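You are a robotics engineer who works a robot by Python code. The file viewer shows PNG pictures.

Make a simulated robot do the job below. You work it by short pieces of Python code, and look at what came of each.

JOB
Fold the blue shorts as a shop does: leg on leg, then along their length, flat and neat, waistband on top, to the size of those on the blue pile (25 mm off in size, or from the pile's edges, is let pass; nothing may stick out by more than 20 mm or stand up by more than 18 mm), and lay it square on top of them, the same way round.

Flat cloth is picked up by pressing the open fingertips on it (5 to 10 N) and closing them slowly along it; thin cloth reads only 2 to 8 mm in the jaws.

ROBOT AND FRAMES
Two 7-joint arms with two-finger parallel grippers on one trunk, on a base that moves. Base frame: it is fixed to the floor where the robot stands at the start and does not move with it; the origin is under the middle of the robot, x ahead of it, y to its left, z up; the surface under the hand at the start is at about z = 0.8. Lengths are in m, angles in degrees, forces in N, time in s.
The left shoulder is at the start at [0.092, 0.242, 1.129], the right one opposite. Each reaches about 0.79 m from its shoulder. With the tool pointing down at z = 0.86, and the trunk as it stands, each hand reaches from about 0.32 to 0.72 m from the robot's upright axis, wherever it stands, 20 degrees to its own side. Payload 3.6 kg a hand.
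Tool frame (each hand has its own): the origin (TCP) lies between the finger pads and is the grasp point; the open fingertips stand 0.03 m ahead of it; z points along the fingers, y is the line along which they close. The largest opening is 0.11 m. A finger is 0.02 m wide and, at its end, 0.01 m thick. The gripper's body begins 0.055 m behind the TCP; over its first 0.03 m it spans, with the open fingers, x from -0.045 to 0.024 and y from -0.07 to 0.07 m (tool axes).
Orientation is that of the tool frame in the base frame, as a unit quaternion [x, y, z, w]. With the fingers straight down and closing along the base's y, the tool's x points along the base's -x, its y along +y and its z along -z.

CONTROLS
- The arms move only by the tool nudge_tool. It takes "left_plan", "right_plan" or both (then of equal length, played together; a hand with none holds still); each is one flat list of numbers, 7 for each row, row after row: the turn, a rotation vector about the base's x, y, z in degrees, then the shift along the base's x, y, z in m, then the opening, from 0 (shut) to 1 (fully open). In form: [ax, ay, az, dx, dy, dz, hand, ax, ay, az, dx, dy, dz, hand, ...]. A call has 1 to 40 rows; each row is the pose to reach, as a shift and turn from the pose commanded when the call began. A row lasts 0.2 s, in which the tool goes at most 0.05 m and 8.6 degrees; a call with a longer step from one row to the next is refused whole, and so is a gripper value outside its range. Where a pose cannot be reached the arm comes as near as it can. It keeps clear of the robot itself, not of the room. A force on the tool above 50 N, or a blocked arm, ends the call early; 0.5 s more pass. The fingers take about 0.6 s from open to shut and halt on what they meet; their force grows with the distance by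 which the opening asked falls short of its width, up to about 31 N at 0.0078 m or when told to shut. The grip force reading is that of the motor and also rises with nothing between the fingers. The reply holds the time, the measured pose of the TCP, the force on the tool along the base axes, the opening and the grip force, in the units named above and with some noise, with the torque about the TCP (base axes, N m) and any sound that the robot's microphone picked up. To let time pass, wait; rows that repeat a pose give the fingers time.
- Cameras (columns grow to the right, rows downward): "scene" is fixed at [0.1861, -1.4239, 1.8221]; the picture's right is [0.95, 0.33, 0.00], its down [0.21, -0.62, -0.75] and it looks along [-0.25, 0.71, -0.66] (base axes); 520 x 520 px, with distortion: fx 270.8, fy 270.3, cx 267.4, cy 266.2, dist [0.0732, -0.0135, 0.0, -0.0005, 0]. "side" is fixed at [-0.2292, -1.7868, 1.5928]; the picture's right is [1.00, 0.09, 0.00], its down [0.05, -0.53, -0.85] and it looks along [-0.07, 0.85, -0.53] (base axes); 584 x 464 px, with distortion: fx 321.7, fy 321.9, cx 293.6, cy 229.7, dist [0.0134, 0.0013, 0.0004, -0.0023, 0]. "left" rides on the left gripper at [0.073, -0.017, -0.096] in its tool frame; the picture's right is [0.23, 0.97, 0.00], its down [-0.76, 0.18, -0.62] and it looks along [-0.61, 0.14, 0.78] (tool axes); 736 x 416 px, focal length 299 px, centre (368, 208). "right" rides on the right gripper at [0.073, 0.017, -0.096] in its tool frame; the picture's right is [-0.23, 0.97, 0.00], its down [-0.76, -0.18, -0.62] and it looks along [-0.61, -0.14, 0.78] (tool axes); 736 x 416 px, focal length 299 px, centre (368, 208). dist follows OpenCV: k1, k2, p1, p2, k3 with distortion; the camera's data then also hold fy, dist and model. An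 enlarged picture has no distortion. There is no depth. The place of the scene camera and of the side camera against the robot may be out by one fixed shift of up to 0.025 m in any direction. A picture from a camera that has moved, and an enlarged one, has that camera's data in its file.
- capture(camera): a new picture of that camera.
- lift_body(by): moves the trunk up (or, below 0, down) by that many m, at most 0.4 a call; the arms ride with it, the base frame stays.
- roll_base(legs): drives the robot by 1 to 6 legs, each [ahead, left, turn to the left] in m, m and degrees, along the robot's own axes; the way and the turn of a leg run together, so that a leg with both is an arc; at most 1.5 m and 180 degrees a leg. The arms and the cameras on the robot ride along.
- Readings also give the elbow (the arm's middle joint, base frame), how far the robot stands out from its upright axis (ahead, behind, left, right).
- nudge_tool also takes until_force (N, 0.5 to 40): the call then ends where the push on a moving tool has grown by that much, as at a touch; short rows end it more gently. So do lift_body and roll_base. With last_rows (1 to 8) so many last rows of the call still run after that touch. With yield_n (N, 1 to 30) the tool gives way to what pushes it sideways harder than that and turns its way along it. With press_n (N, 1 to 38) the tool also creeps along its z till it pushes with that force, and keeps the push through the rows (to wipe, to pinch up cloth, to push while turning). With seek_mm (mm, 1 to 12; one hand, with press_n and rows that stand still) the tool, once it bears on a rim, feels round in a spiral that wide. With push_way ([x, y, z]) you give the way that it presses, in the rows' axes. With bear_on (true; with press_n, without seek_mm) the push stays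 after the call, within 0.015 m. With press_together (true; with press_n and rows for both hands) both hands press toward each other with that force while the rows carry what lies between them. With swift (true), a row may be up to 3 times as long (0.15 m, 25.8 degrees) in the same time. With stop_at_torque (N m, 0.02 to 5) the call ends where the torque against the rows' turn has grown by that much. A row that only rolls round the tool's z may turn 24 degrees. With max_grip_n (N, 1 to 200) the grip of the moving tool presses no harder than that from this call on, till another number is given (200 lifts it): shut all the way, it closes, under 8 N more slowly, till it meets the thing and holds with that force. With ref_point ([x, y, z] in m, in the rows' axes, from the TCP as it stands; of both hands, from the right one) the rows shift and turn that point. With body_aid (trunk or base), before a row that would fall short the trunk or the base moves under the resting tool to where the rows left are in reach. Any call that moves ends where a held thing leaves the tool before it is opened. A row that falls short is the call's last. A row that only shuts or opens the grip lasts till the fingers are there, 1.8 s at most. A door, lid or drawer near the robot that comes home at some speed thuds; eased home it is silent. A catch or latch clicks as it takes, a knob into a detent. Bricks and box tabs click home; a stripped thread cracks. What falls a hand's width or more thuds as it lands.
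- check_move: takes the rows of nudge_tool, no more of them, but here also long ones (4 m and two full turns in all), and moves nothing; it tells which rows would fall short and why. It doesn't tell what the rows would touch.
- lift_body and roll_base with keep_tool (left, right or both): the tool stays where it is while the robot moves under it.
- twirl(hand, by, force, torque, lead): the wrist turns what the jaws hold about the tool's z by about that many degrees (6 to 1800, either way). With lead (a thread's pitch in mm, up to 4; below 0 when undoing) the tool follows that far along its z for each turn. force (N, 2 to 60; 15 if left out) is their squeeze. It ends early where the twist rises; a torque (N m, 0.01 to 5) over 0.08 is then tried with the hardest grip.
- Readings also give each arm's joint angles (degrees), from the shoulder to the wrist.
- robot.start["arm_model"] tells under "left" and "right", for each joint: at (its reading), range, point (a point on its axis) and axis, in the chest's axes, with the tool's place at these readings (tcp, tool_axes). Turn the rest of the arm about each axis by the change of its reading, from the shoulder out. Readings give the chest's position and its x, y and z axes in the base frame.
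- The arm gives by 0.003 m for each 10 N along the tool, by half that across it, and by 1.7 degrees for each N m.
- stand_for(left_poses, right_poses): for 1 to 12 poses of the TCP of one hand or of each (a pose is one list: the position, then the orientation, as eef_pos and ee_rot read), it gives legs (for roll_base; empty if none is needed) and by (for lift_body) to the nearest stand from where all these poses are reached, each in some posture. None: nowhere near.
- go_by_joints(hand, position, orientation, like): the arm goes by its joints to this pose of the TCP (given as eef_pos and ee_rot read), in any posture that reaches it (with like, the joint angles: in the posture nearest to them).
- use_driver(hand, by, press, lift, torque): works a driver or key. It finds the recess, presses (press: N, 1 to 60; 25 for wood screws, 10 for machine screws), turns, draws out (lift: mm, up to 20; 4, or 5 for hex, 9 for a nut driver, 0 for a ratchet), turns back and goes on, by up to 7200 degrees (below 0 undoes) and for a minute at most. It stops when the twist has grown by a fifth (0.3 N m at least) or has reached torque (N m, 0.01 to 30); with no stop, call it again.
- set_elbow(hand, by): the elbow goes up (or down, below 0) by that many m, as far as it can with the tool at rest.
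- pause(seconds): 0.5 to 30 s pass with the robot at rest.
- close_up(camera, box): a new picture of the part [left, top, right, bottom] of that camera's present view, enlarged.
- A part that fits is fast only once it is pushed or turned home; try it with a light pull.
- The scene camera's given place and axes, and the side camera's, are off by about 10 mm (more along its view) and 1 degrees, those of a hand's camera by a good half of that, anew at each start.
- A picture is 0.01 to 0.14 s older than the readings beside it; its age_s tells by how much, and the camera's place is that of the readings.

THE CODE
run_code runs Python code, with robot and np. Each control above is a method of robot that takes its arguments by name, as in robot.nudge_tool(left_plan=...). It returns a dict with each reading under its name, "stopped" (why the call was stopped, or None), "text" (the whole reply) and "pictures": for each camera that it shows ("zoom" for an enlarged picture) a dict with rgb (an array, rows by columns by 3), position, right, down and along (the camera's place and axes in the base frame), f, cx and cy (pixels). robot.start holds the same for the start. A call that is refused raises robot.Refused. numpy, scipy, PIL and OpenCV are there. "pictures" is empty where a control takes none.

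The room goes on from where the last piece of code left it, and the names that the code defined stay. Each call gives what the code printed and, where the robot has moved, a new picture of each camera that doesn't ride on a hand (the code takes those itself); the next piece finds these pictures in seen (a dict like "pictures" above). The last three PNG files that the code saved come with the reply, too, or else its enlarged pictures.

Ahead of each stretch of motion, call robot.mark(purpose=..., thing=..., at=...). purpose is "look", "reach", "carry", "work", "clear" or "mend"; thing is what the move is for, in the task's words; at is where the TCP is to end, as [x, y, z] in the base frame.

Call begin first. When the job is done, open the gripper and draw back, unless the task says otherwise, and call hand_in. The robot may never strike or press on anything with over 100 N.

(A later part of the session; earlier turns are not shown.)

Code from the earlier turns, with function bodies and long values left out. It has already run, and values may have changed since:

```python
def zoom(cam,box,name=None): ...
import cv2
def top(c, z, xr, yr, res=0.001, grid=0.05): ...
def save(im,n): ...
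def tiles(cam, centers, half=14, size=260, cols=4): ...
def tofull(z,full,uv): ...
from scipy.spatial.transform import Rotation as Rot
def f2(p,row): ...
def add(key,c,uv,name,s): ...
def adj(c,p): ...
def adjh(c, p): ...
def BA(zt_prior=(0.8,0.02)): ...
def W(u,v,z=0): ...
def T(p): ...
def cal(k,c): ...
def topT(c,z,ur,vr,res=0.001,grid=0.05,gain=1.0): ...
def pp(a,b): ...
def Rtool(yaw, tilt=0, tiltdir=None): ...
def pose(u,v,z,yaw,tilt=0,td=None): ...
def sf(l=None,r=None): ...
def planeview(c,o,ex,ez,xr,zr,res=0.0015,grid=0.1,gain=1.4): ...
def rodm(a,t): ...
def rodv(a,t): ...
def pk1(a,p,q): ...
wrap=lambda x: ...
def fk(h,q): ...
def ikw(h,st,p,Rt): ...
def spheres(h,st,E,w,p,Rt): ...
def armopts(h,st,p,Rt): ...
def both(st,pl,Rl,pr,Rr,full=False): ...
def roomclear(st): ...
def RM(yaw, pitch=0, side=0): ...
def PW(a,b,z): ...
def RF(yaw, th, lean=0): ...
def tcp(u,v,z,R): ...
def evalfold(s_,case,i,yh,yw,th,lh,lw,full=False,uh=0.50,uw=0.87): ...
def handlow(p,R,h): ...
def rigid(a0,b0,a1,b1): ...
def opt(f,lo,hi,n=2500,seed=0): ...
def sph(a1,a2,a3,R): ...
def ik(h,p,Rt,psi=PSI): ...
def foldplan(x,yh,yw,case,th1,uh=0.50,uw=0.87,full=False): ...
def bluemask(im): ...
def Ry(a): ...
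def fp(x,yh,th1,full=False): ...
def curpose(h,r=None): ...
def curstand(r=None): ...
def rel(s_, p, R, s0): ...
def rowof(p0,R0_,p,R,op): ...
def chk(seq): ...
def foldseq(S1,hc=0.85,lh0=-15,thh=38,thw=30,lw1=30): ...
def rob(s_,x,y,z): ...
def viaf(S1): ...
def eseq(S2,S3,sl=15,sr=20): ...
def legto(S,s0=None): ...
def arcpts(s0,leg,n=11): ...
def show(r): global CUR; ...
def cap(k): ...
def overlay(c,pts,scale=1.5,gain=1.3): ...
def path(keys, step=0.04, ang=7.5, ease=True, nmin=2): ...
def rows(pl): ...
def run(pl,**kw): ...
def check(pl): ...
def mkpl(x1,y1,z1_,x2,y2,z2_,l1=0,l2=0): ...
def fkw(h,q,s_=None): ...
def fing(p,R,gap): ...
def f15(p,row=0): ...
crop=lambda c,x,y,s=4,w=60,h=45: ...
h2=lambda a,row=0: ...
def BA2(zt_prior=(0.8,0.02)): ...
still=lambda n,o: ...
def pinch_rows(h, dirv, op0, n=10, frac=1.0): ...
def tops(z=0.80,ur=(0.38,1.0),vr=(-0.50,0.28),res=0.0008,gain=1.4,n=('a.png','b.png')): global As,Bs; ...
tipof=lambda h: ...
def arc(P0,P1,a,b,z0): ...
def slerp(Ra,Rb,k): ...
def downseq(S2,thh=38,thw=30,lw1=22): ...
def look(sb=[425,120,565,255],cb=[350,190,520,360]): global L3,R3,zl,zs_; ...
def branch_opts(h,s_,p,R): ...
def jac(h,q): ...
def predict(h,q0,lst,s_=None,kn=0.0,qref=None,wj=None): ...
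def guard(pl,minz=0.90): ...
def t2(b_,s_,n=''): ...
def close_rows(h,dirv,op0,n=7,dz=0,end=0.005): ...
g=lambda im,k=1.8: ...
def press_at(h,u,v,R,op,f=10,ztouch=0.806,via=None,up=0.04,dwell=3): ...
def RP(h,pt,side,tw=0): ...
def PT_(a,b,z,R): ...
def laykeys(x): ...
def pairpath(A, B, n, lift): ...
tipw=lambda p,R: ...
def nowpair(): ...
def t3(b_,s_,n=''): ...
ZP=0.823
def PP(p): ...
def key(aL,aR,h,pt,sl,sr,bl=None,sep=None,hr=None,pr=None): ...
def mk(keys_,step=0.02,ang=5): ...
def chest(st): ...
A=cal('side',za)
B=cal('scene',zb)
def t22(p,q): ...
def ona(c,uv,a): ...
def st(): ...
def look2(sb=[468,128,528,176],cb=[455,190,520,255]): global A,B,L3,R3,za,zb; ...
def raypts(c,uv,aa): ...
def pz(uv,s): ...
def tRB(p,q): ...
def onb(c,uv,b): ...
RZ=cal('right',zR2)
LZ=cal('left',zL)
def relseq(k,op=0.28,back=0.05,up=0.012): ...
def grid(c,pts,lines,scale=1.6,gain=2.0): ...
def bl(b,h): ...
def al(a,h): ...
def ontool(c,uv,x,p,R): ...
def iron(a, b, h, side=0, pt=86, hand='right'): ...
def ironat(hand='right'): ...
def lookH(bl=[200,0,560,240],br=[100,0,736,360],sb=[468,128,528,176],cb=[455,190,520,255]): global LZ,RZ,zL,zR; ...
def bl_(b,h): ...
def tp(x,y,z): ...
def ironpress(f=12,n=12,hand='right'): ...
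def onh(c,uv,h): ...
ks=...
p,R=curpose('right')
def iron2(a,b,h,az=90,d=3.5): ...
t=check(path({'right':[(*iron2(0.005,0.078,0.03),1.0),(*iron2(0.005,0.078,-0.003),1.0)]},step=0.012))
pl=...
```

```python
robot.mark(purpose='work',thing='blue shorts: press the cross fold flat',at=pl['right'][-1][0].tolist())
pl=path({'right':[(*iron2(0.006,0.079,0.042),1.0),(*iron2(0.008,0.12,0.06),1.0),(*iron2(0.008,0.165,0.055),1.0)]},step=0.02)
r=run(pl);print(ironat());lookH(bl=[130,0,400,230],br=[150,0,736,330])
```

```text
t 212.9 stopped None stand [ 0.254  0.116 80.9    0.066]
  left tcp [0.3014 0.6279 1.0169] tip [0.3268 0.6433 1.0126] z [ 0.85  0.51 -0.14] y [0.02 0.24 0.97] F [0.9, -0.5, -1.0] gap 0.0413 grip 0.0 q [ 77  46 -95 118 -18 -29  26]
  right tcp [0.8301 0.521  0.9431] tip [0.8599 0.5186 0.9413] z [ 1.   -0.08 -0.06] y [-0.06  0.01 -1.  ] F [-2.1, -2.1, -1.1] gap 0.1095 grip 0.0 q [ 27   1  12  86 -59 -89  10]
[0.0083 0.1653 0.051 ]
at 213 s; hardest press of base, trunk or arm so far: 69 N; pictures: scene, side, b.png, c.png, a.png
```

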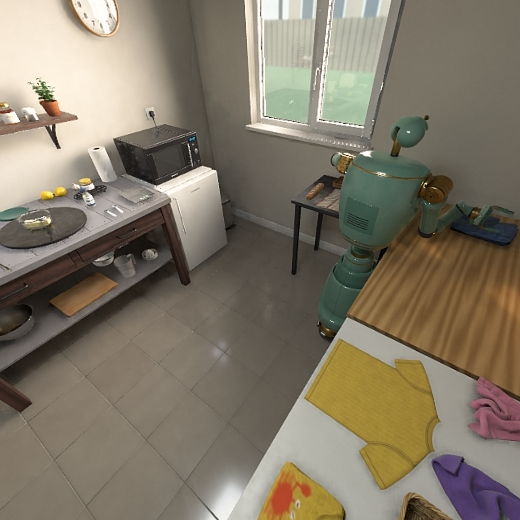

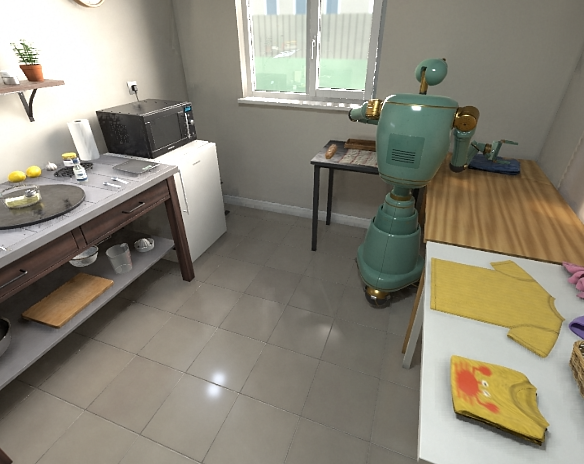

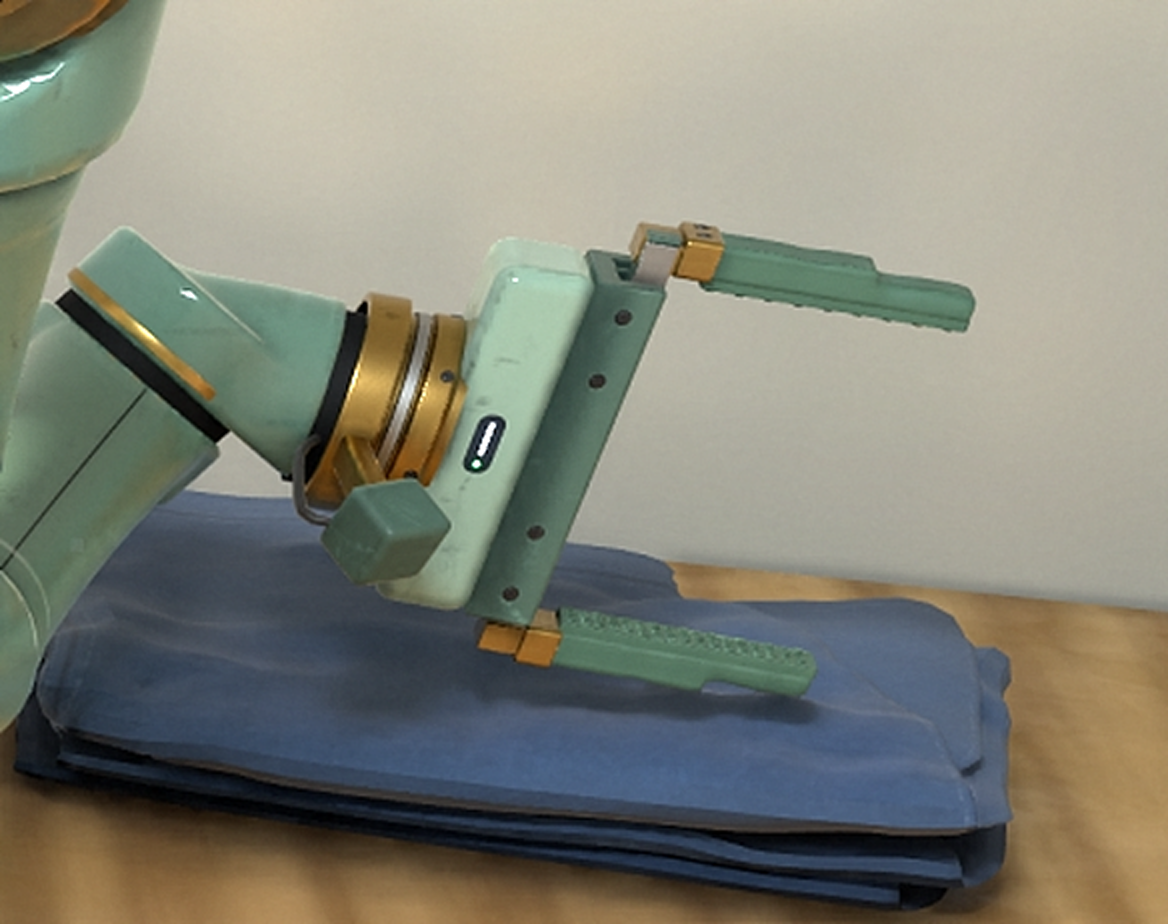

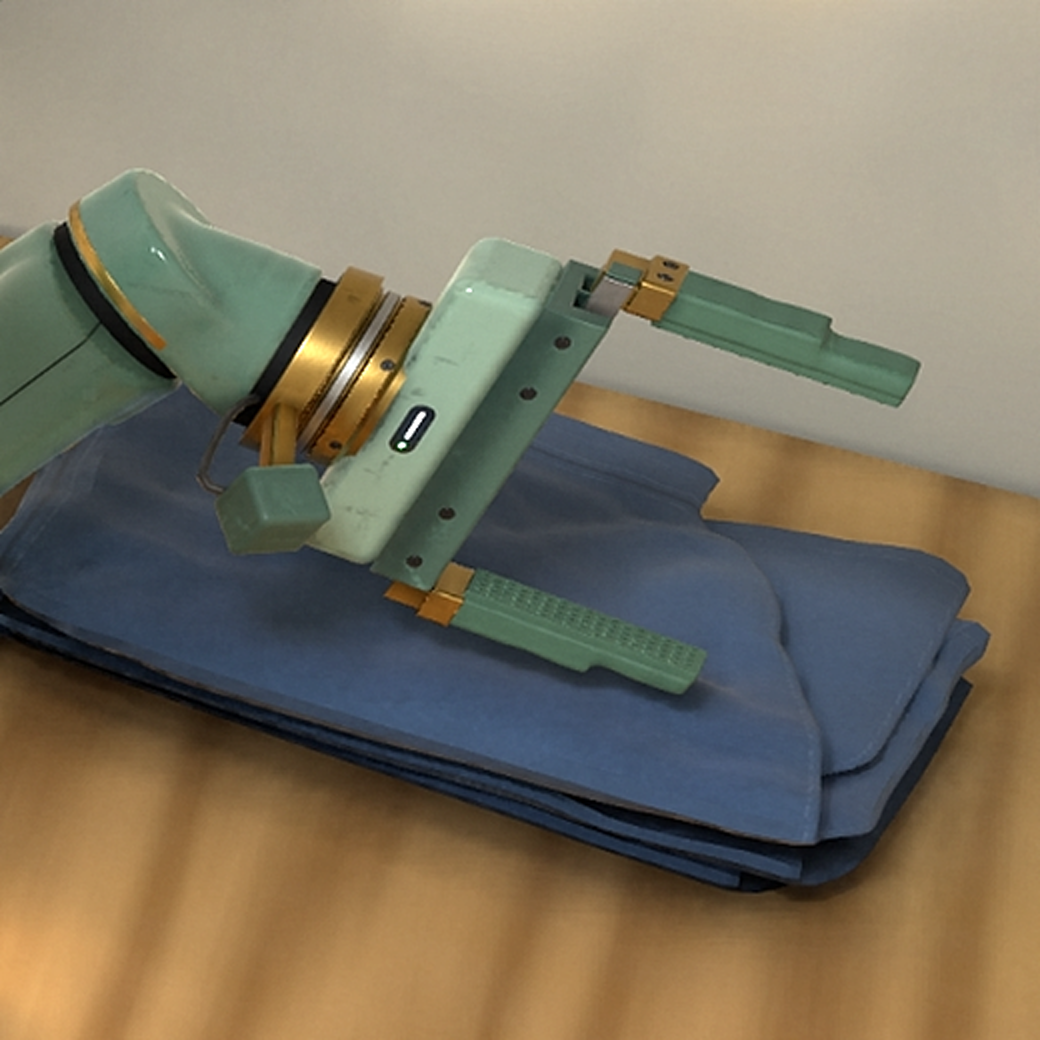

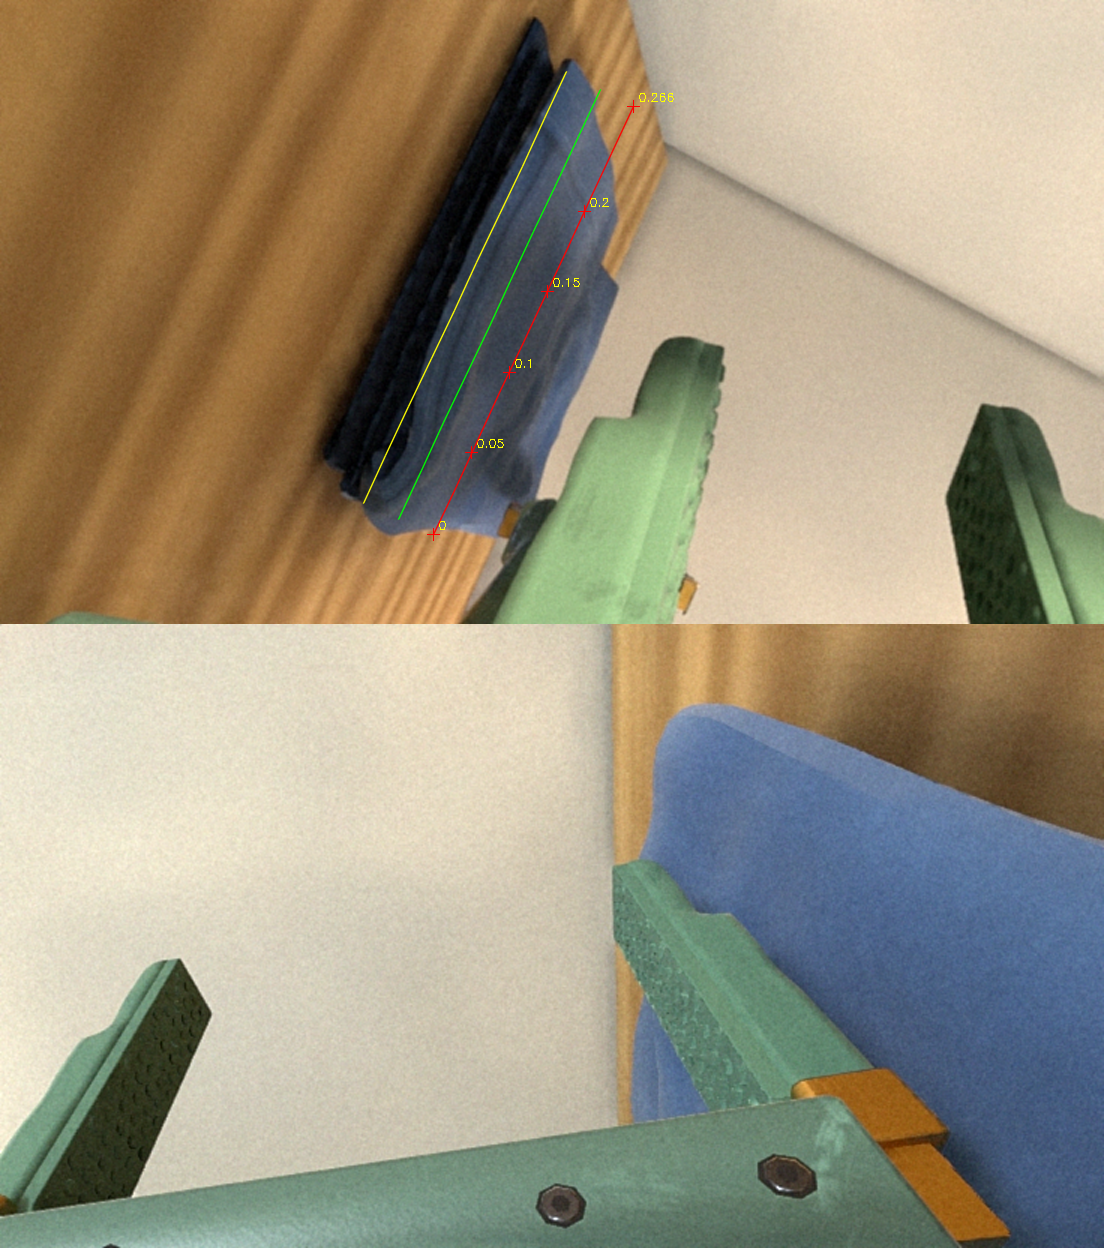

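```python
zl2=zoom('left',[150,0,330,210]);LZ2=cal('left',zl2)
im=cv2.resize(g(zl2['rgb'],2.6),None,fx=2.0,fy=2.0,interpolation=cv2.INTER_CUBIC);save(im[:,250:1150],'a.png')
for n,(uv,bs) in dict(apex=((392,535),(0.0,0.03,0.06)),apex2=((445,530),(0.1,0.13,0.16)),pile_top=((345,497),(-0.005,0.0,0.01)),pile_low=((326,460),(-0.015,-0.01,0.0)),wb=((568,60),(-0.012,-0.005,0.0)),pile_wb_low=((535,18),(-0.015,-0.01,0))).items():
    print(n,[onb(LZ,pz(uv,1.5),b).tolist() for b in bs])
for uv in((710,80),(860,128),(980,172),(1100,215)):
    print(uv,[onh(RZ,pz(uv,1.5),h).tolist() for h in(0.008,0.015)])
print('foldc',t22((972,828),(815,844)))
for x in (150,300,500,700,850):
    col=A['rgb'].astype(float).mean(2)[:,x//2];print(x,end=' ')
pts={}
for i,uv in enumerate([(160,757),(330,785),(520,806),(700,821),(860,828)]):
    for a,p in zip((-0.025,-0.01,0.005),raypts(A,uv,(-0.025,-0.01,0.005))): pts[f'{i}:{int(round(a*1000))}']=p
    print(PP(raypts(A,uv,(-0.01,))[0]).round(3))
save(overlay(B,pts,scale=2,gain=1.9)[500:920],'b.png')
```

```text
apex [[-0.008, 0.0, 0.024], [-0.013, 0.03, 0.014], [-0.018, 0.06, 0.004]]
apex2 [[-0.007, 0.1, 0.02], [-0.011, 0.13, 0.011], [-0.015, 0.16, 0.003]]
pile_top [[0.001, -0.005, -0.004], [0.001, 0.0, -0.006], [-0.001, 0.01, -0.01]]
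pile_low [[0.016, -0.015, -0.016], [0.016, -0.01, -0.018], [0.015, 0.0, -0.022]]
wb [[0.262, -0.012, 0.007], [0.265, -0.005, 0.004], [0.268, 0.0, 0.002]]
pile_wb_low [[0.273, -0.015, -0.016], [0.275, -0.01, -0.018], [0.279, 0.0, -0.022]]
(710, 80) [[-0.008, 0.287, 0.008], [-0.012, 0.273, 0.015]]
(860, 128) [[-0.009, 0.217, 0.008], [-0.013, 0.208, 0.015]]
(980, 172) [[-0.009, 0.185, 0.008], [-0.013, 0.178, 0.015]]
(1100, 215) [[-0.009, 0.164, 0.008], [-0.013, 0.158, 0.015]]
foldc (array([-0.007,  0.268,  0.015]), array([0.0003, 0.0003]))
150 300 500 700 850 [-0.01   0.032  0.003]
[-0.01   0.085  0.001]
[-0.01   0.141  0.003]
[-0.01   0.193  0.006]
[-0.01   0.237  0.011]
at 213 s; hardest press of base, trunk or arm so far: 69 N; pictures: a.png, b.png
```

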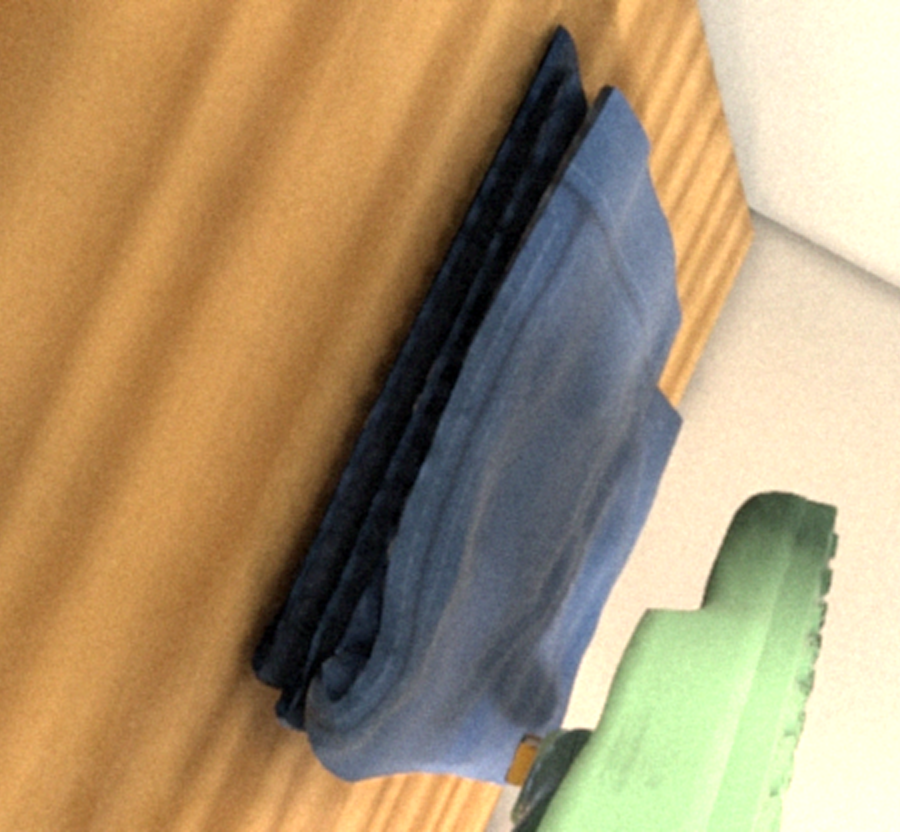

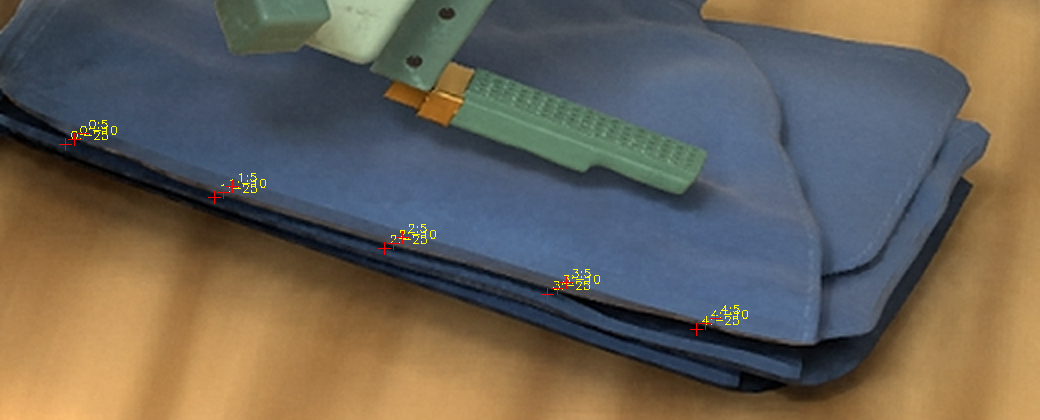

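```python
pl=path({'right':[(*iron2(0.011,0.205,0.052),1.0),(*iron2(0.012,0.22,0.036),1.0)]},step=0.016)
t=check(path({'right':[(*iron2(0.011,0.205,0.052),1.0),(*iron2(0.012,0.22,0.036),1.0),(*iron2(0.012,0.22,-0.005),1.0)]},step=0.016))
if 'every' in t:
    robot.mark(purpose='work',thing='blue shorts: press the cross fold flat',at=iron2(0.012,0.22,0.003)[0].tolist())
    r=run(pl);r=ironpress(12,18);lookH(bl=[130,0,400,230],br=[150,0,736,330])
```

```text
8 rows: every row is in reach
t 214.4 stopped None stand [ 0.254  0.116 80.9    0.066]
  left tcp [0.3014 0.6278 1.0169] tip [0.3268 0.6432 1.0126] z [ 0.85  0.51 -0.14] y [0.02 0.24 0.97] F [0.9, -0.5, -1.1] gap 0.0413 grip 0.2 q [ 77  46 -95 118 -18 -29  26]
  right tcp [0.8853 0.5203 0.9278] tip [0.9151 0.5178 0.926 ] z [ 0.99 -0.08 -0.06] y [-0.06 -0.   -1.  ] F [-1.7, -2.6, -0.9] gap 0.1095 grip 0.1 q [ 30   7  15  77 -58 -84  12]
t 218.1 stopped None stand [ 0.254  0.116 80.9    0.066]
  left tcp [0.3006 0.6273 1.0171] tip [0.326  0.6427 1.0128] z [ 0.85  0.51 -0.14] y [0.02 0.24 0.97] F [0.8, -0.8, -1.0] gap 0.0413 grip 0.1 q [ 77  46 -95 118 -18 -29  26]
  right tcp [0.885  0.5206 0.8966] tip [0.9148 0.5181 0.8947] z [ 0.99 -0.08 -0.06] y [-0.06  0.01 -1.  ] F [-1.8, -2.3, 11.5] gap 0.1078 grip 0.1 q [ 30   7  14  71 -60 -83  19]
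iron [0.0124 0.2198 0.0045]
at 218 s; hardest press of base, trunk or arm so far: 69 N; pictures: scene, side, b.png, c.png, a.png
```

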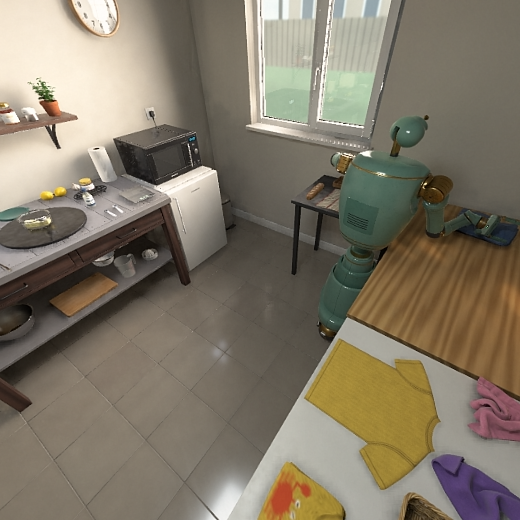

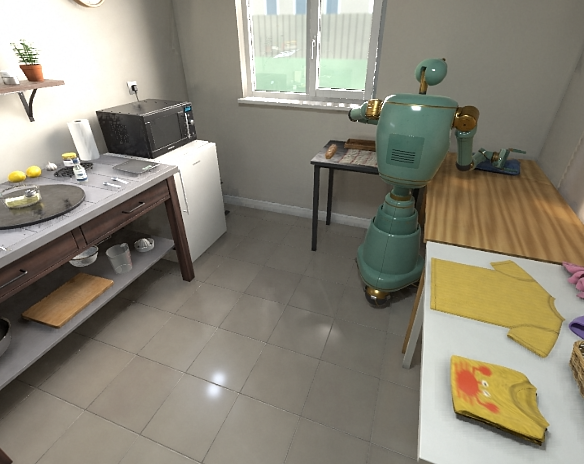

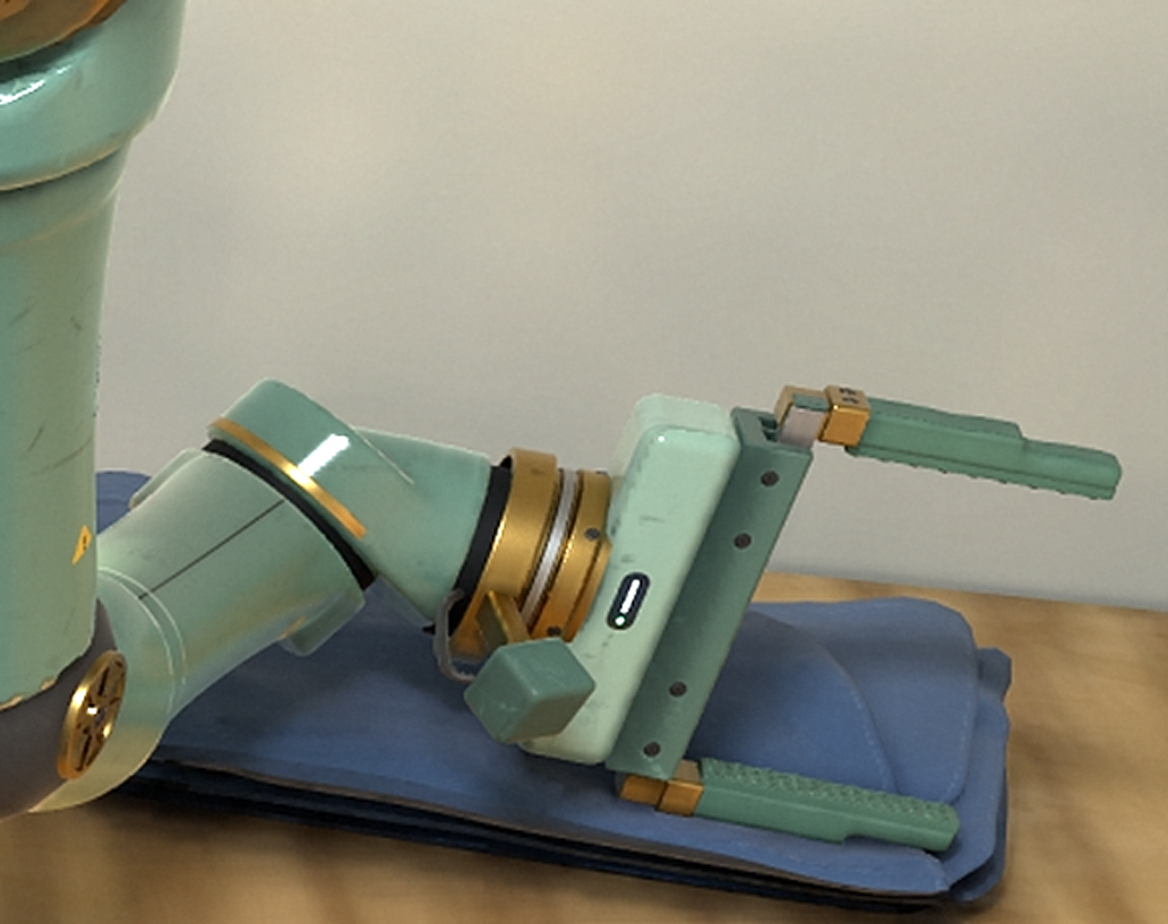

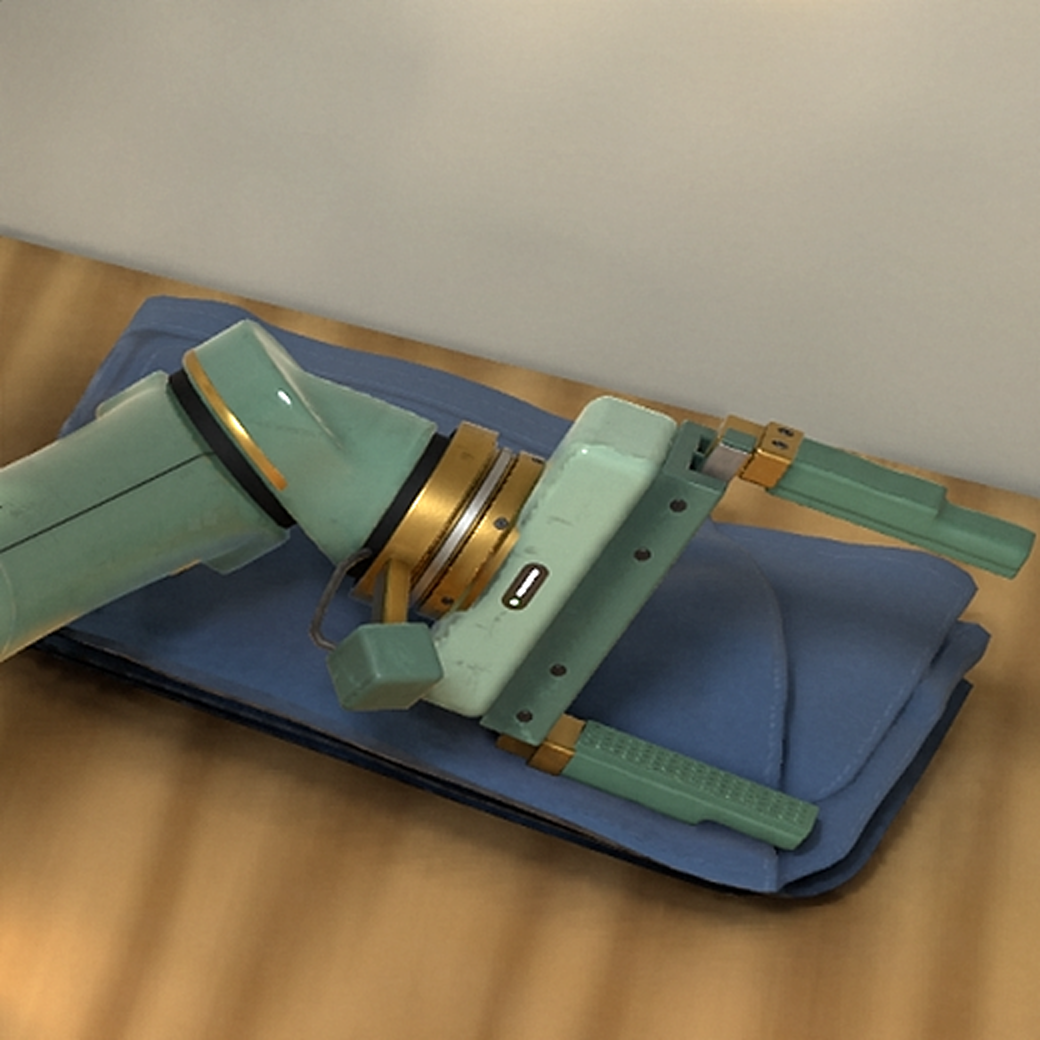

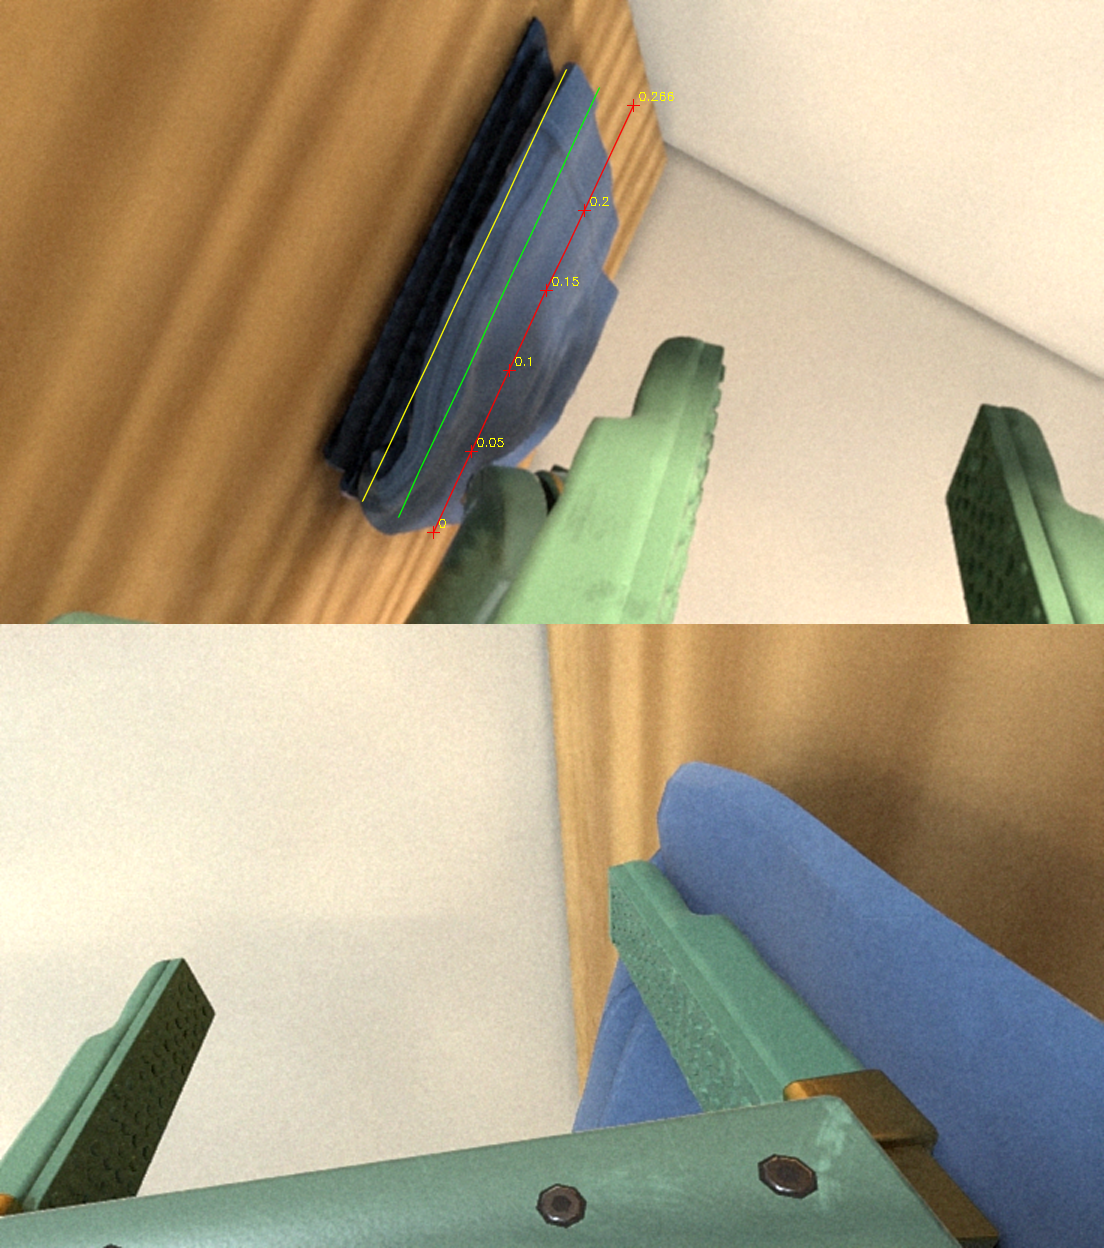

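```python
pl=path({'right':[(*iron2(0.012,0.22,0.04),1.0),(*iron2(0.005,0.19,0.09,85,5),1.0),(*iron2(-0.03,0.08,0.185,72,14),1.0)]},step=0.03)
t=check(pl);guard(pl)
if 'every' in t:
    robot.mark(purpose='clear',thing='blue shorts on the blue pile',at=pl['right'][-1][0].tolist())
    r=run(pl);st();lookH(bl=[130,0,400,230],br=[250,0,736,275])
```

```text
9 rows: every row is in reach
   right elbow lowest [0.533 0.26  0.905] end [0.496 0.272 0.909] q [ 26.  -6.   8. 126. -34. -95. -32.] margin 17.0 j 2 hand low 0.848 err 0.0
t 220.4 stopped None stand [ 0.254  0.116 80.9    0.066]
  left tcp [0.3017 0.6278 1.0169] tip [0.327  0.6432 1.0126] z [ 0.85  0.51 -0.14] y [0.02 0.24 0.97] F [0.6, -0.5, -1.0] gap 0.0413 grip 0.0 q [ 77  46 -95 118 -18 -29  26]
  right tcp [0.753  0.4974 1.0679] tip [0.7813 0.5043 1.0607] z [ 0.94  0.23 -0.24] y [-0.23 -0.06 -0.97] F [-1.0, -2.3, -1.1] gap 0.1095 grip 0.0 q [ 25  -6   7 125 -35 -95 -32]
left [ 0.0907 -0.3291  0.1896] [0.0, 0.493, 1.1081]
right [-0.0122  0.1346  0.2377] [0.549, 0.1189, 0.9082]
at 220 s; hardest press of base, trunk or arm so far: 69 N; pictures: scene, side, b.png, c.png, a.png
```

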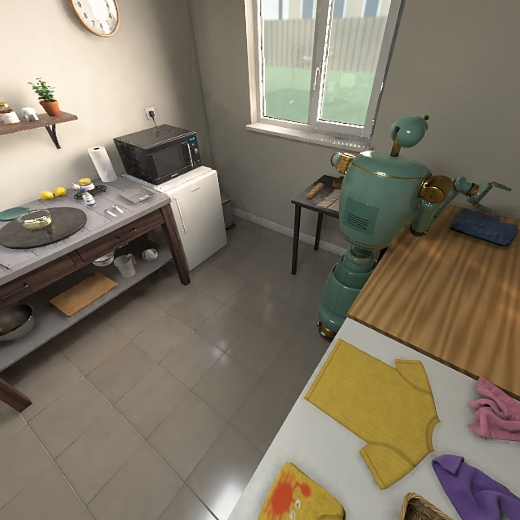

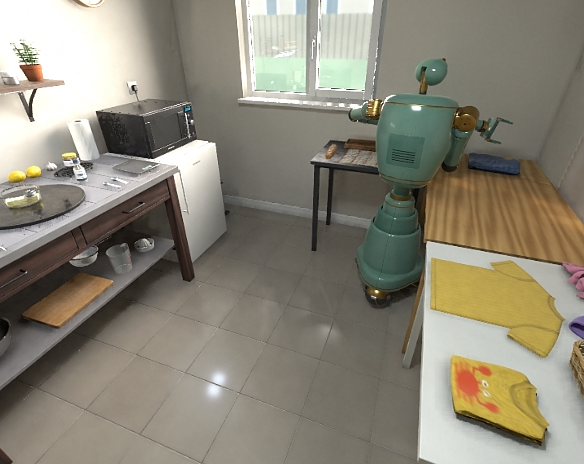

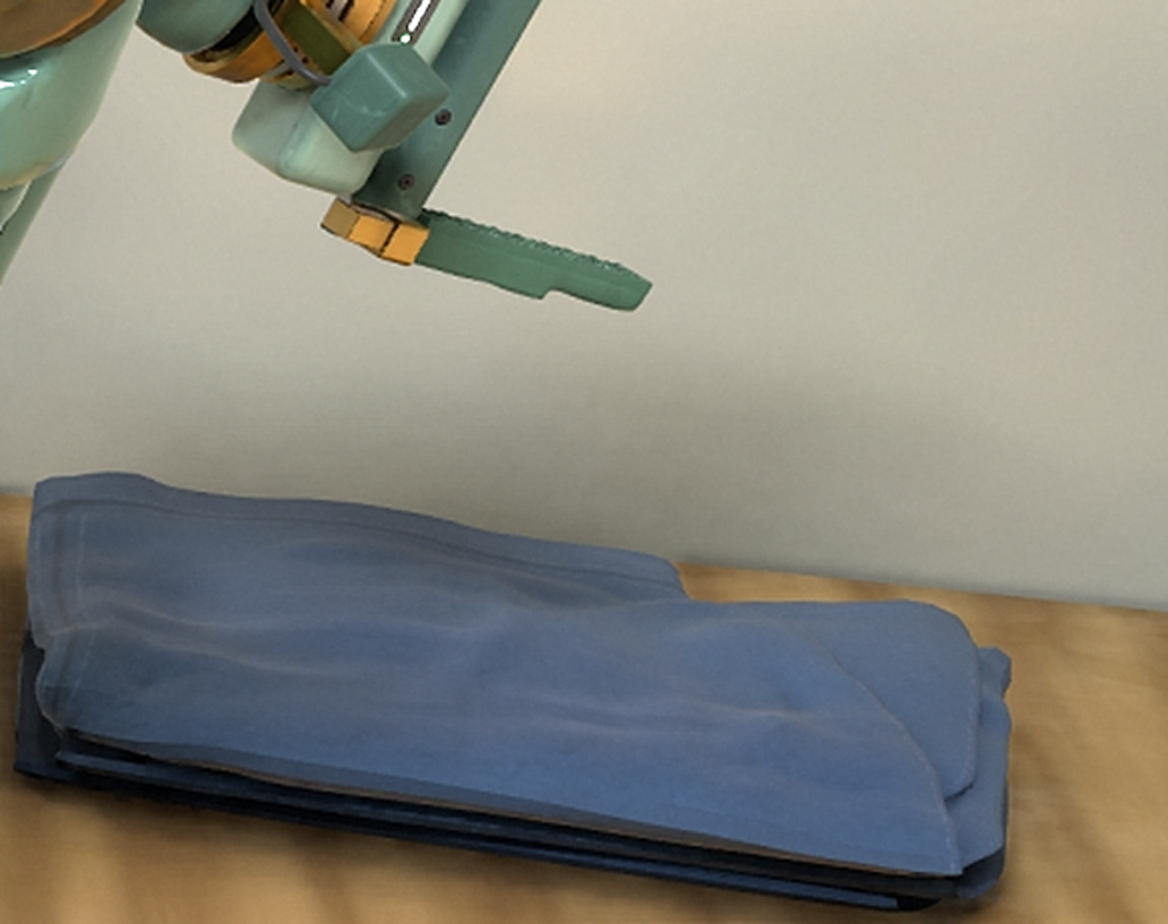

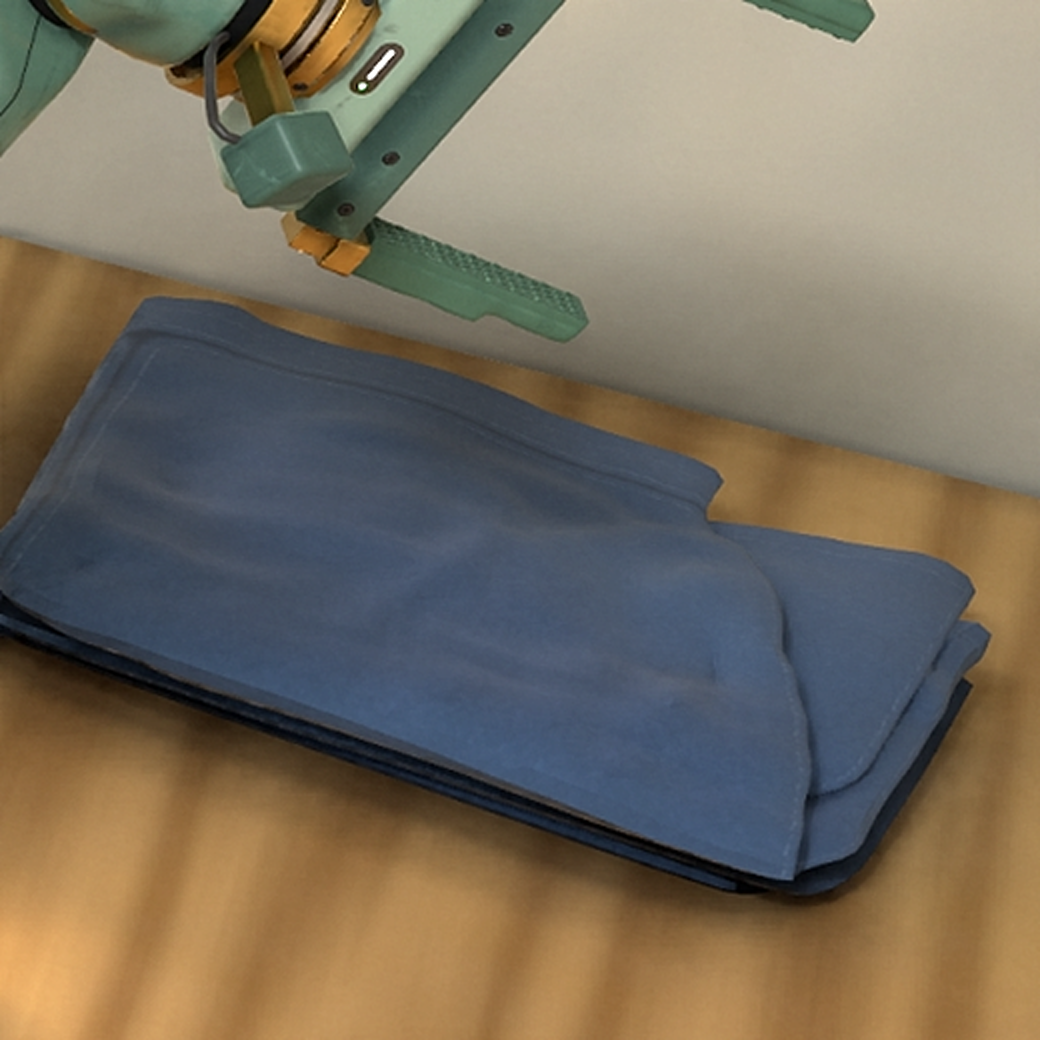

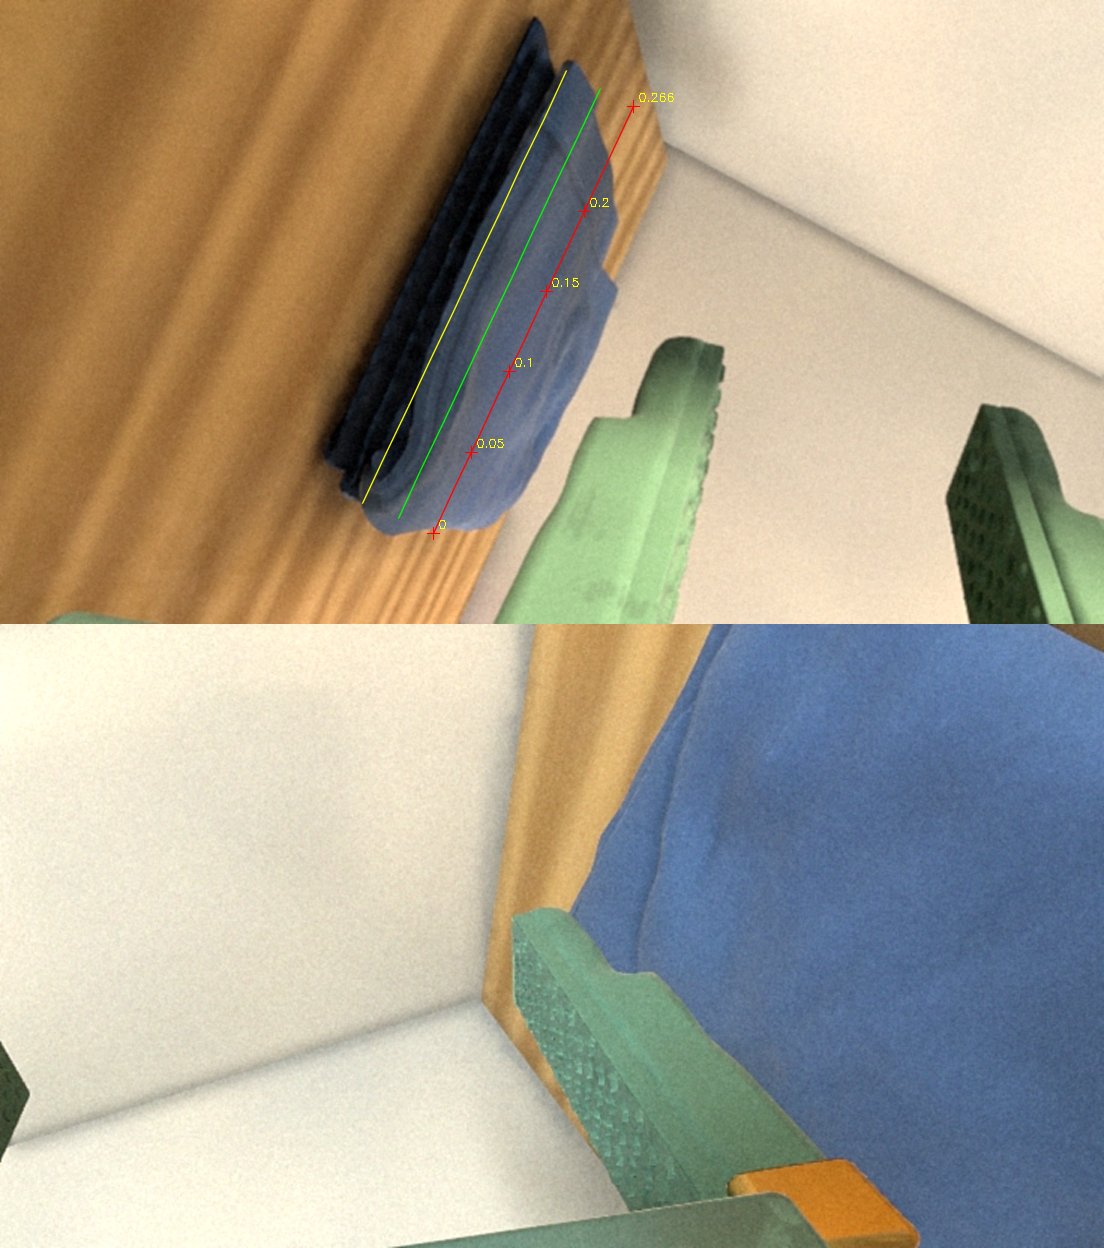

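```python
def avg(cam,box,n=8):
    zz=[zoom(cam,box) for _ in range(n)];c=dict(zz[0]);c['rgb']=np.mean([z['rgb'].astype(np.float32) for z in zz],0);return cal(cam,c)
A8=avg('side',[467,140,525,180]);B8=avg('scene',[450,200,520,255])
def enh(c,s=2):
    x=c['rgb'].mean(2);x=np.clip((x-35)/(110-35),0,1)*255;return cv2.resize(np.uint8(np.dstack([x]*3)),None,fx=s,fy=s,interpolation=cv2.INTER_CUBIC)
save(enh(A8),'a.png');save(enh(B8),'b.png')
aa=np.arange(-0.03,0.30,0.001);bb=np.arange(-0.03,0.32,0.001)
AA,BB=np.meshgrid(aa,bb,indexing='ij');O=PW(0,0,0);ea=PW(1,0,0)-O;eb=PW(0,1,0)-O
def warp(c,h):
    P=O+AA[...,None]*ea+BB[...,None]*eb;P[...,2]=ZP+h;D=P-np.array(c['position'])
    z=D@np.array(c['along']);x=c['cx']+c['f']*(D@np.array(c['right']))/z;y=c['cy']+c.get('fy',c['f'])*(D@np.array(c['down']))/z
    return cv2.remap(np.float32(np.log(c['rgb'].mean(2)+5)),np.float32(x),np.float32(y),cv2.INTER_LINEAR)
hs=np.arange(-0.01,0.05,0.001);S=[]
G=lambda x,s:cv2.GaussianBlur(x,(0,0),s)
for h in hs:
    x=warp(A8,h);y=warp(B8,h);x=G(x,1.5)-G(x,9);y=G(y,1.5)-G(y,9)
    S.append(G(x*y,13)/np.sqrt(G(x*x,13)*G(y*y,13)+1e-10))
S=np.array(S);H=hs[S.argmax(0)];Q=S.max(0)
print('b   ',[round(b,2) for b in bb[40::25]])
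for i in range(len(aa)-30,25,-20): print(f'{aa[i]:.3f}',' '.join(f'{H[i,j]*1000:3.0f}({Q[i,j]:.1f})' for j in range(40,len(bb),25)))
```

```text
b    [np.float64(0.01), np.float64(0.04), np.float64(0.06), np.float64(0.09), np.float64(0.11), np.float64(0.14), np.float64(0.16), np.float64(0.19), np.float64(0.21), np.float64(0.24), np.float64(0.26), np.float64(0.29), np.float64(0.31)]
0.270  35(0.4)  15(0.5)  15(0.4) -10(0.3)  17(0.4)  17(0.5)  14(0.4)  14(0.3)  24(0.2)  22(0.2)  20(0.2)   5(0.4)   5(0.4)
0.250  39(0.4)  16(0.7)  15(0.6)  -6(0.4)  18(0.7)  17(0.6)  15(0.6)  38(0.2)  29(0.0)  11(0.3)  26(0.2)   9(0.4)   8(0.5)
0.230  18(0.2)  17(0.7)  -1(0.5)  -2(0.4)  19(0.6)  17(0.7)  16(0.8)  47(0.3)   1(0.1)  12(0.6)  12(0.2)  12(0.4)  11(0.5)
0.210  19(0.2)  18(0.8)   2(0.6)  21(0.7)  20(0.7)  18(0.7)  17(0.9)  16(0.5) -10(0.2)  12(0.6)  14(0.2)  15(0.3)  16(0.2)
0.190  43(0.3)  18(0.6)  20(0.7)  23(0.9)  22(0.7)  19(0.6)  18(0.8)  17(0.6)  47(0.2)  44(0.5)  41(0.2)  19(0.0)  25(0.1)
0.170  44(0.5)  16(0.8)  23(0.7)  24(0.9)  24(0.7) -10(0.7)  19(0.8)  18(0.7)  20(0.3)  47(0.5)  45(0.1)  -0(0.1)  26(-0.1)
0.150  44(0.4)  17(0.8)  21(0.8)  25(0.8)  25(0.7)  -7(0.7)  21(0.7)  21(0.8)  24(0.6)  25(0.3)  23(0.1)   3(0.1)  21(-0.1)
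0.130  46(0.2)  19(0.8)  22(0.9)  25(0.8)  25(0.8)  19(0.7)   9(0.6)  24(0.8)  27(0.6)  28(0.7)  26(0.2)  18(0.2) -10(0.2)
0.110  49(0.2)  20(0.7)  20(0.9)  26(0.8)  27(0.9)  25(0.9)  24(0.7)  27(0.8)  28(0.6)  29(0.8)  26(0.3)  14(0.5)  14(0.6)
0.090  49(0.4)  21(0.8)  20(0.9)  23(0.8)  27(0.9)  27(0.9)  26(0.8)  21(0.5)  29(0.7)  29(0.8)  42(0.4)  17(0.7)  16(0.8)
0.070  49(0.5)  22(0.8)  21(0.9)  20(0.9)  22(0.9)  23(0.9)  21(0.8)  21(0.8)  22(0.8)  28(0.7)  49(0.6)  40(0.7)  39(0.7)
0.050  -3(0.7)  23(0.8)  21(0.9)  20(0.9)  21(0.9)  22(0.9)  21(0.9)  21(0.9)  22(0.8)  25(0.6) -10(0.4) -10(0.6)  49(0.5)
0.030   9(0.7)  23(0.8)  21(0.9)  20(0.9)  20(0.9)  21(0.9)  20(0.9)  21(0.9)  23(0.8)  -5(0.8)  -5(0.7) -10(0.6) -10(0.3)
0.010  32(0.4)  21(0.7)  20(0.8)  20(0.6)  40(0.8)  20(0.8)  20(0.8)  -6(0.9)  -5(0.9)  -5(0.9)  -3(0.8)  -4(0.6)  -5(0.4)
at 220 s; hardest press of base, trunk or arm so far: 69 N; pictures: a.png, b.png
```

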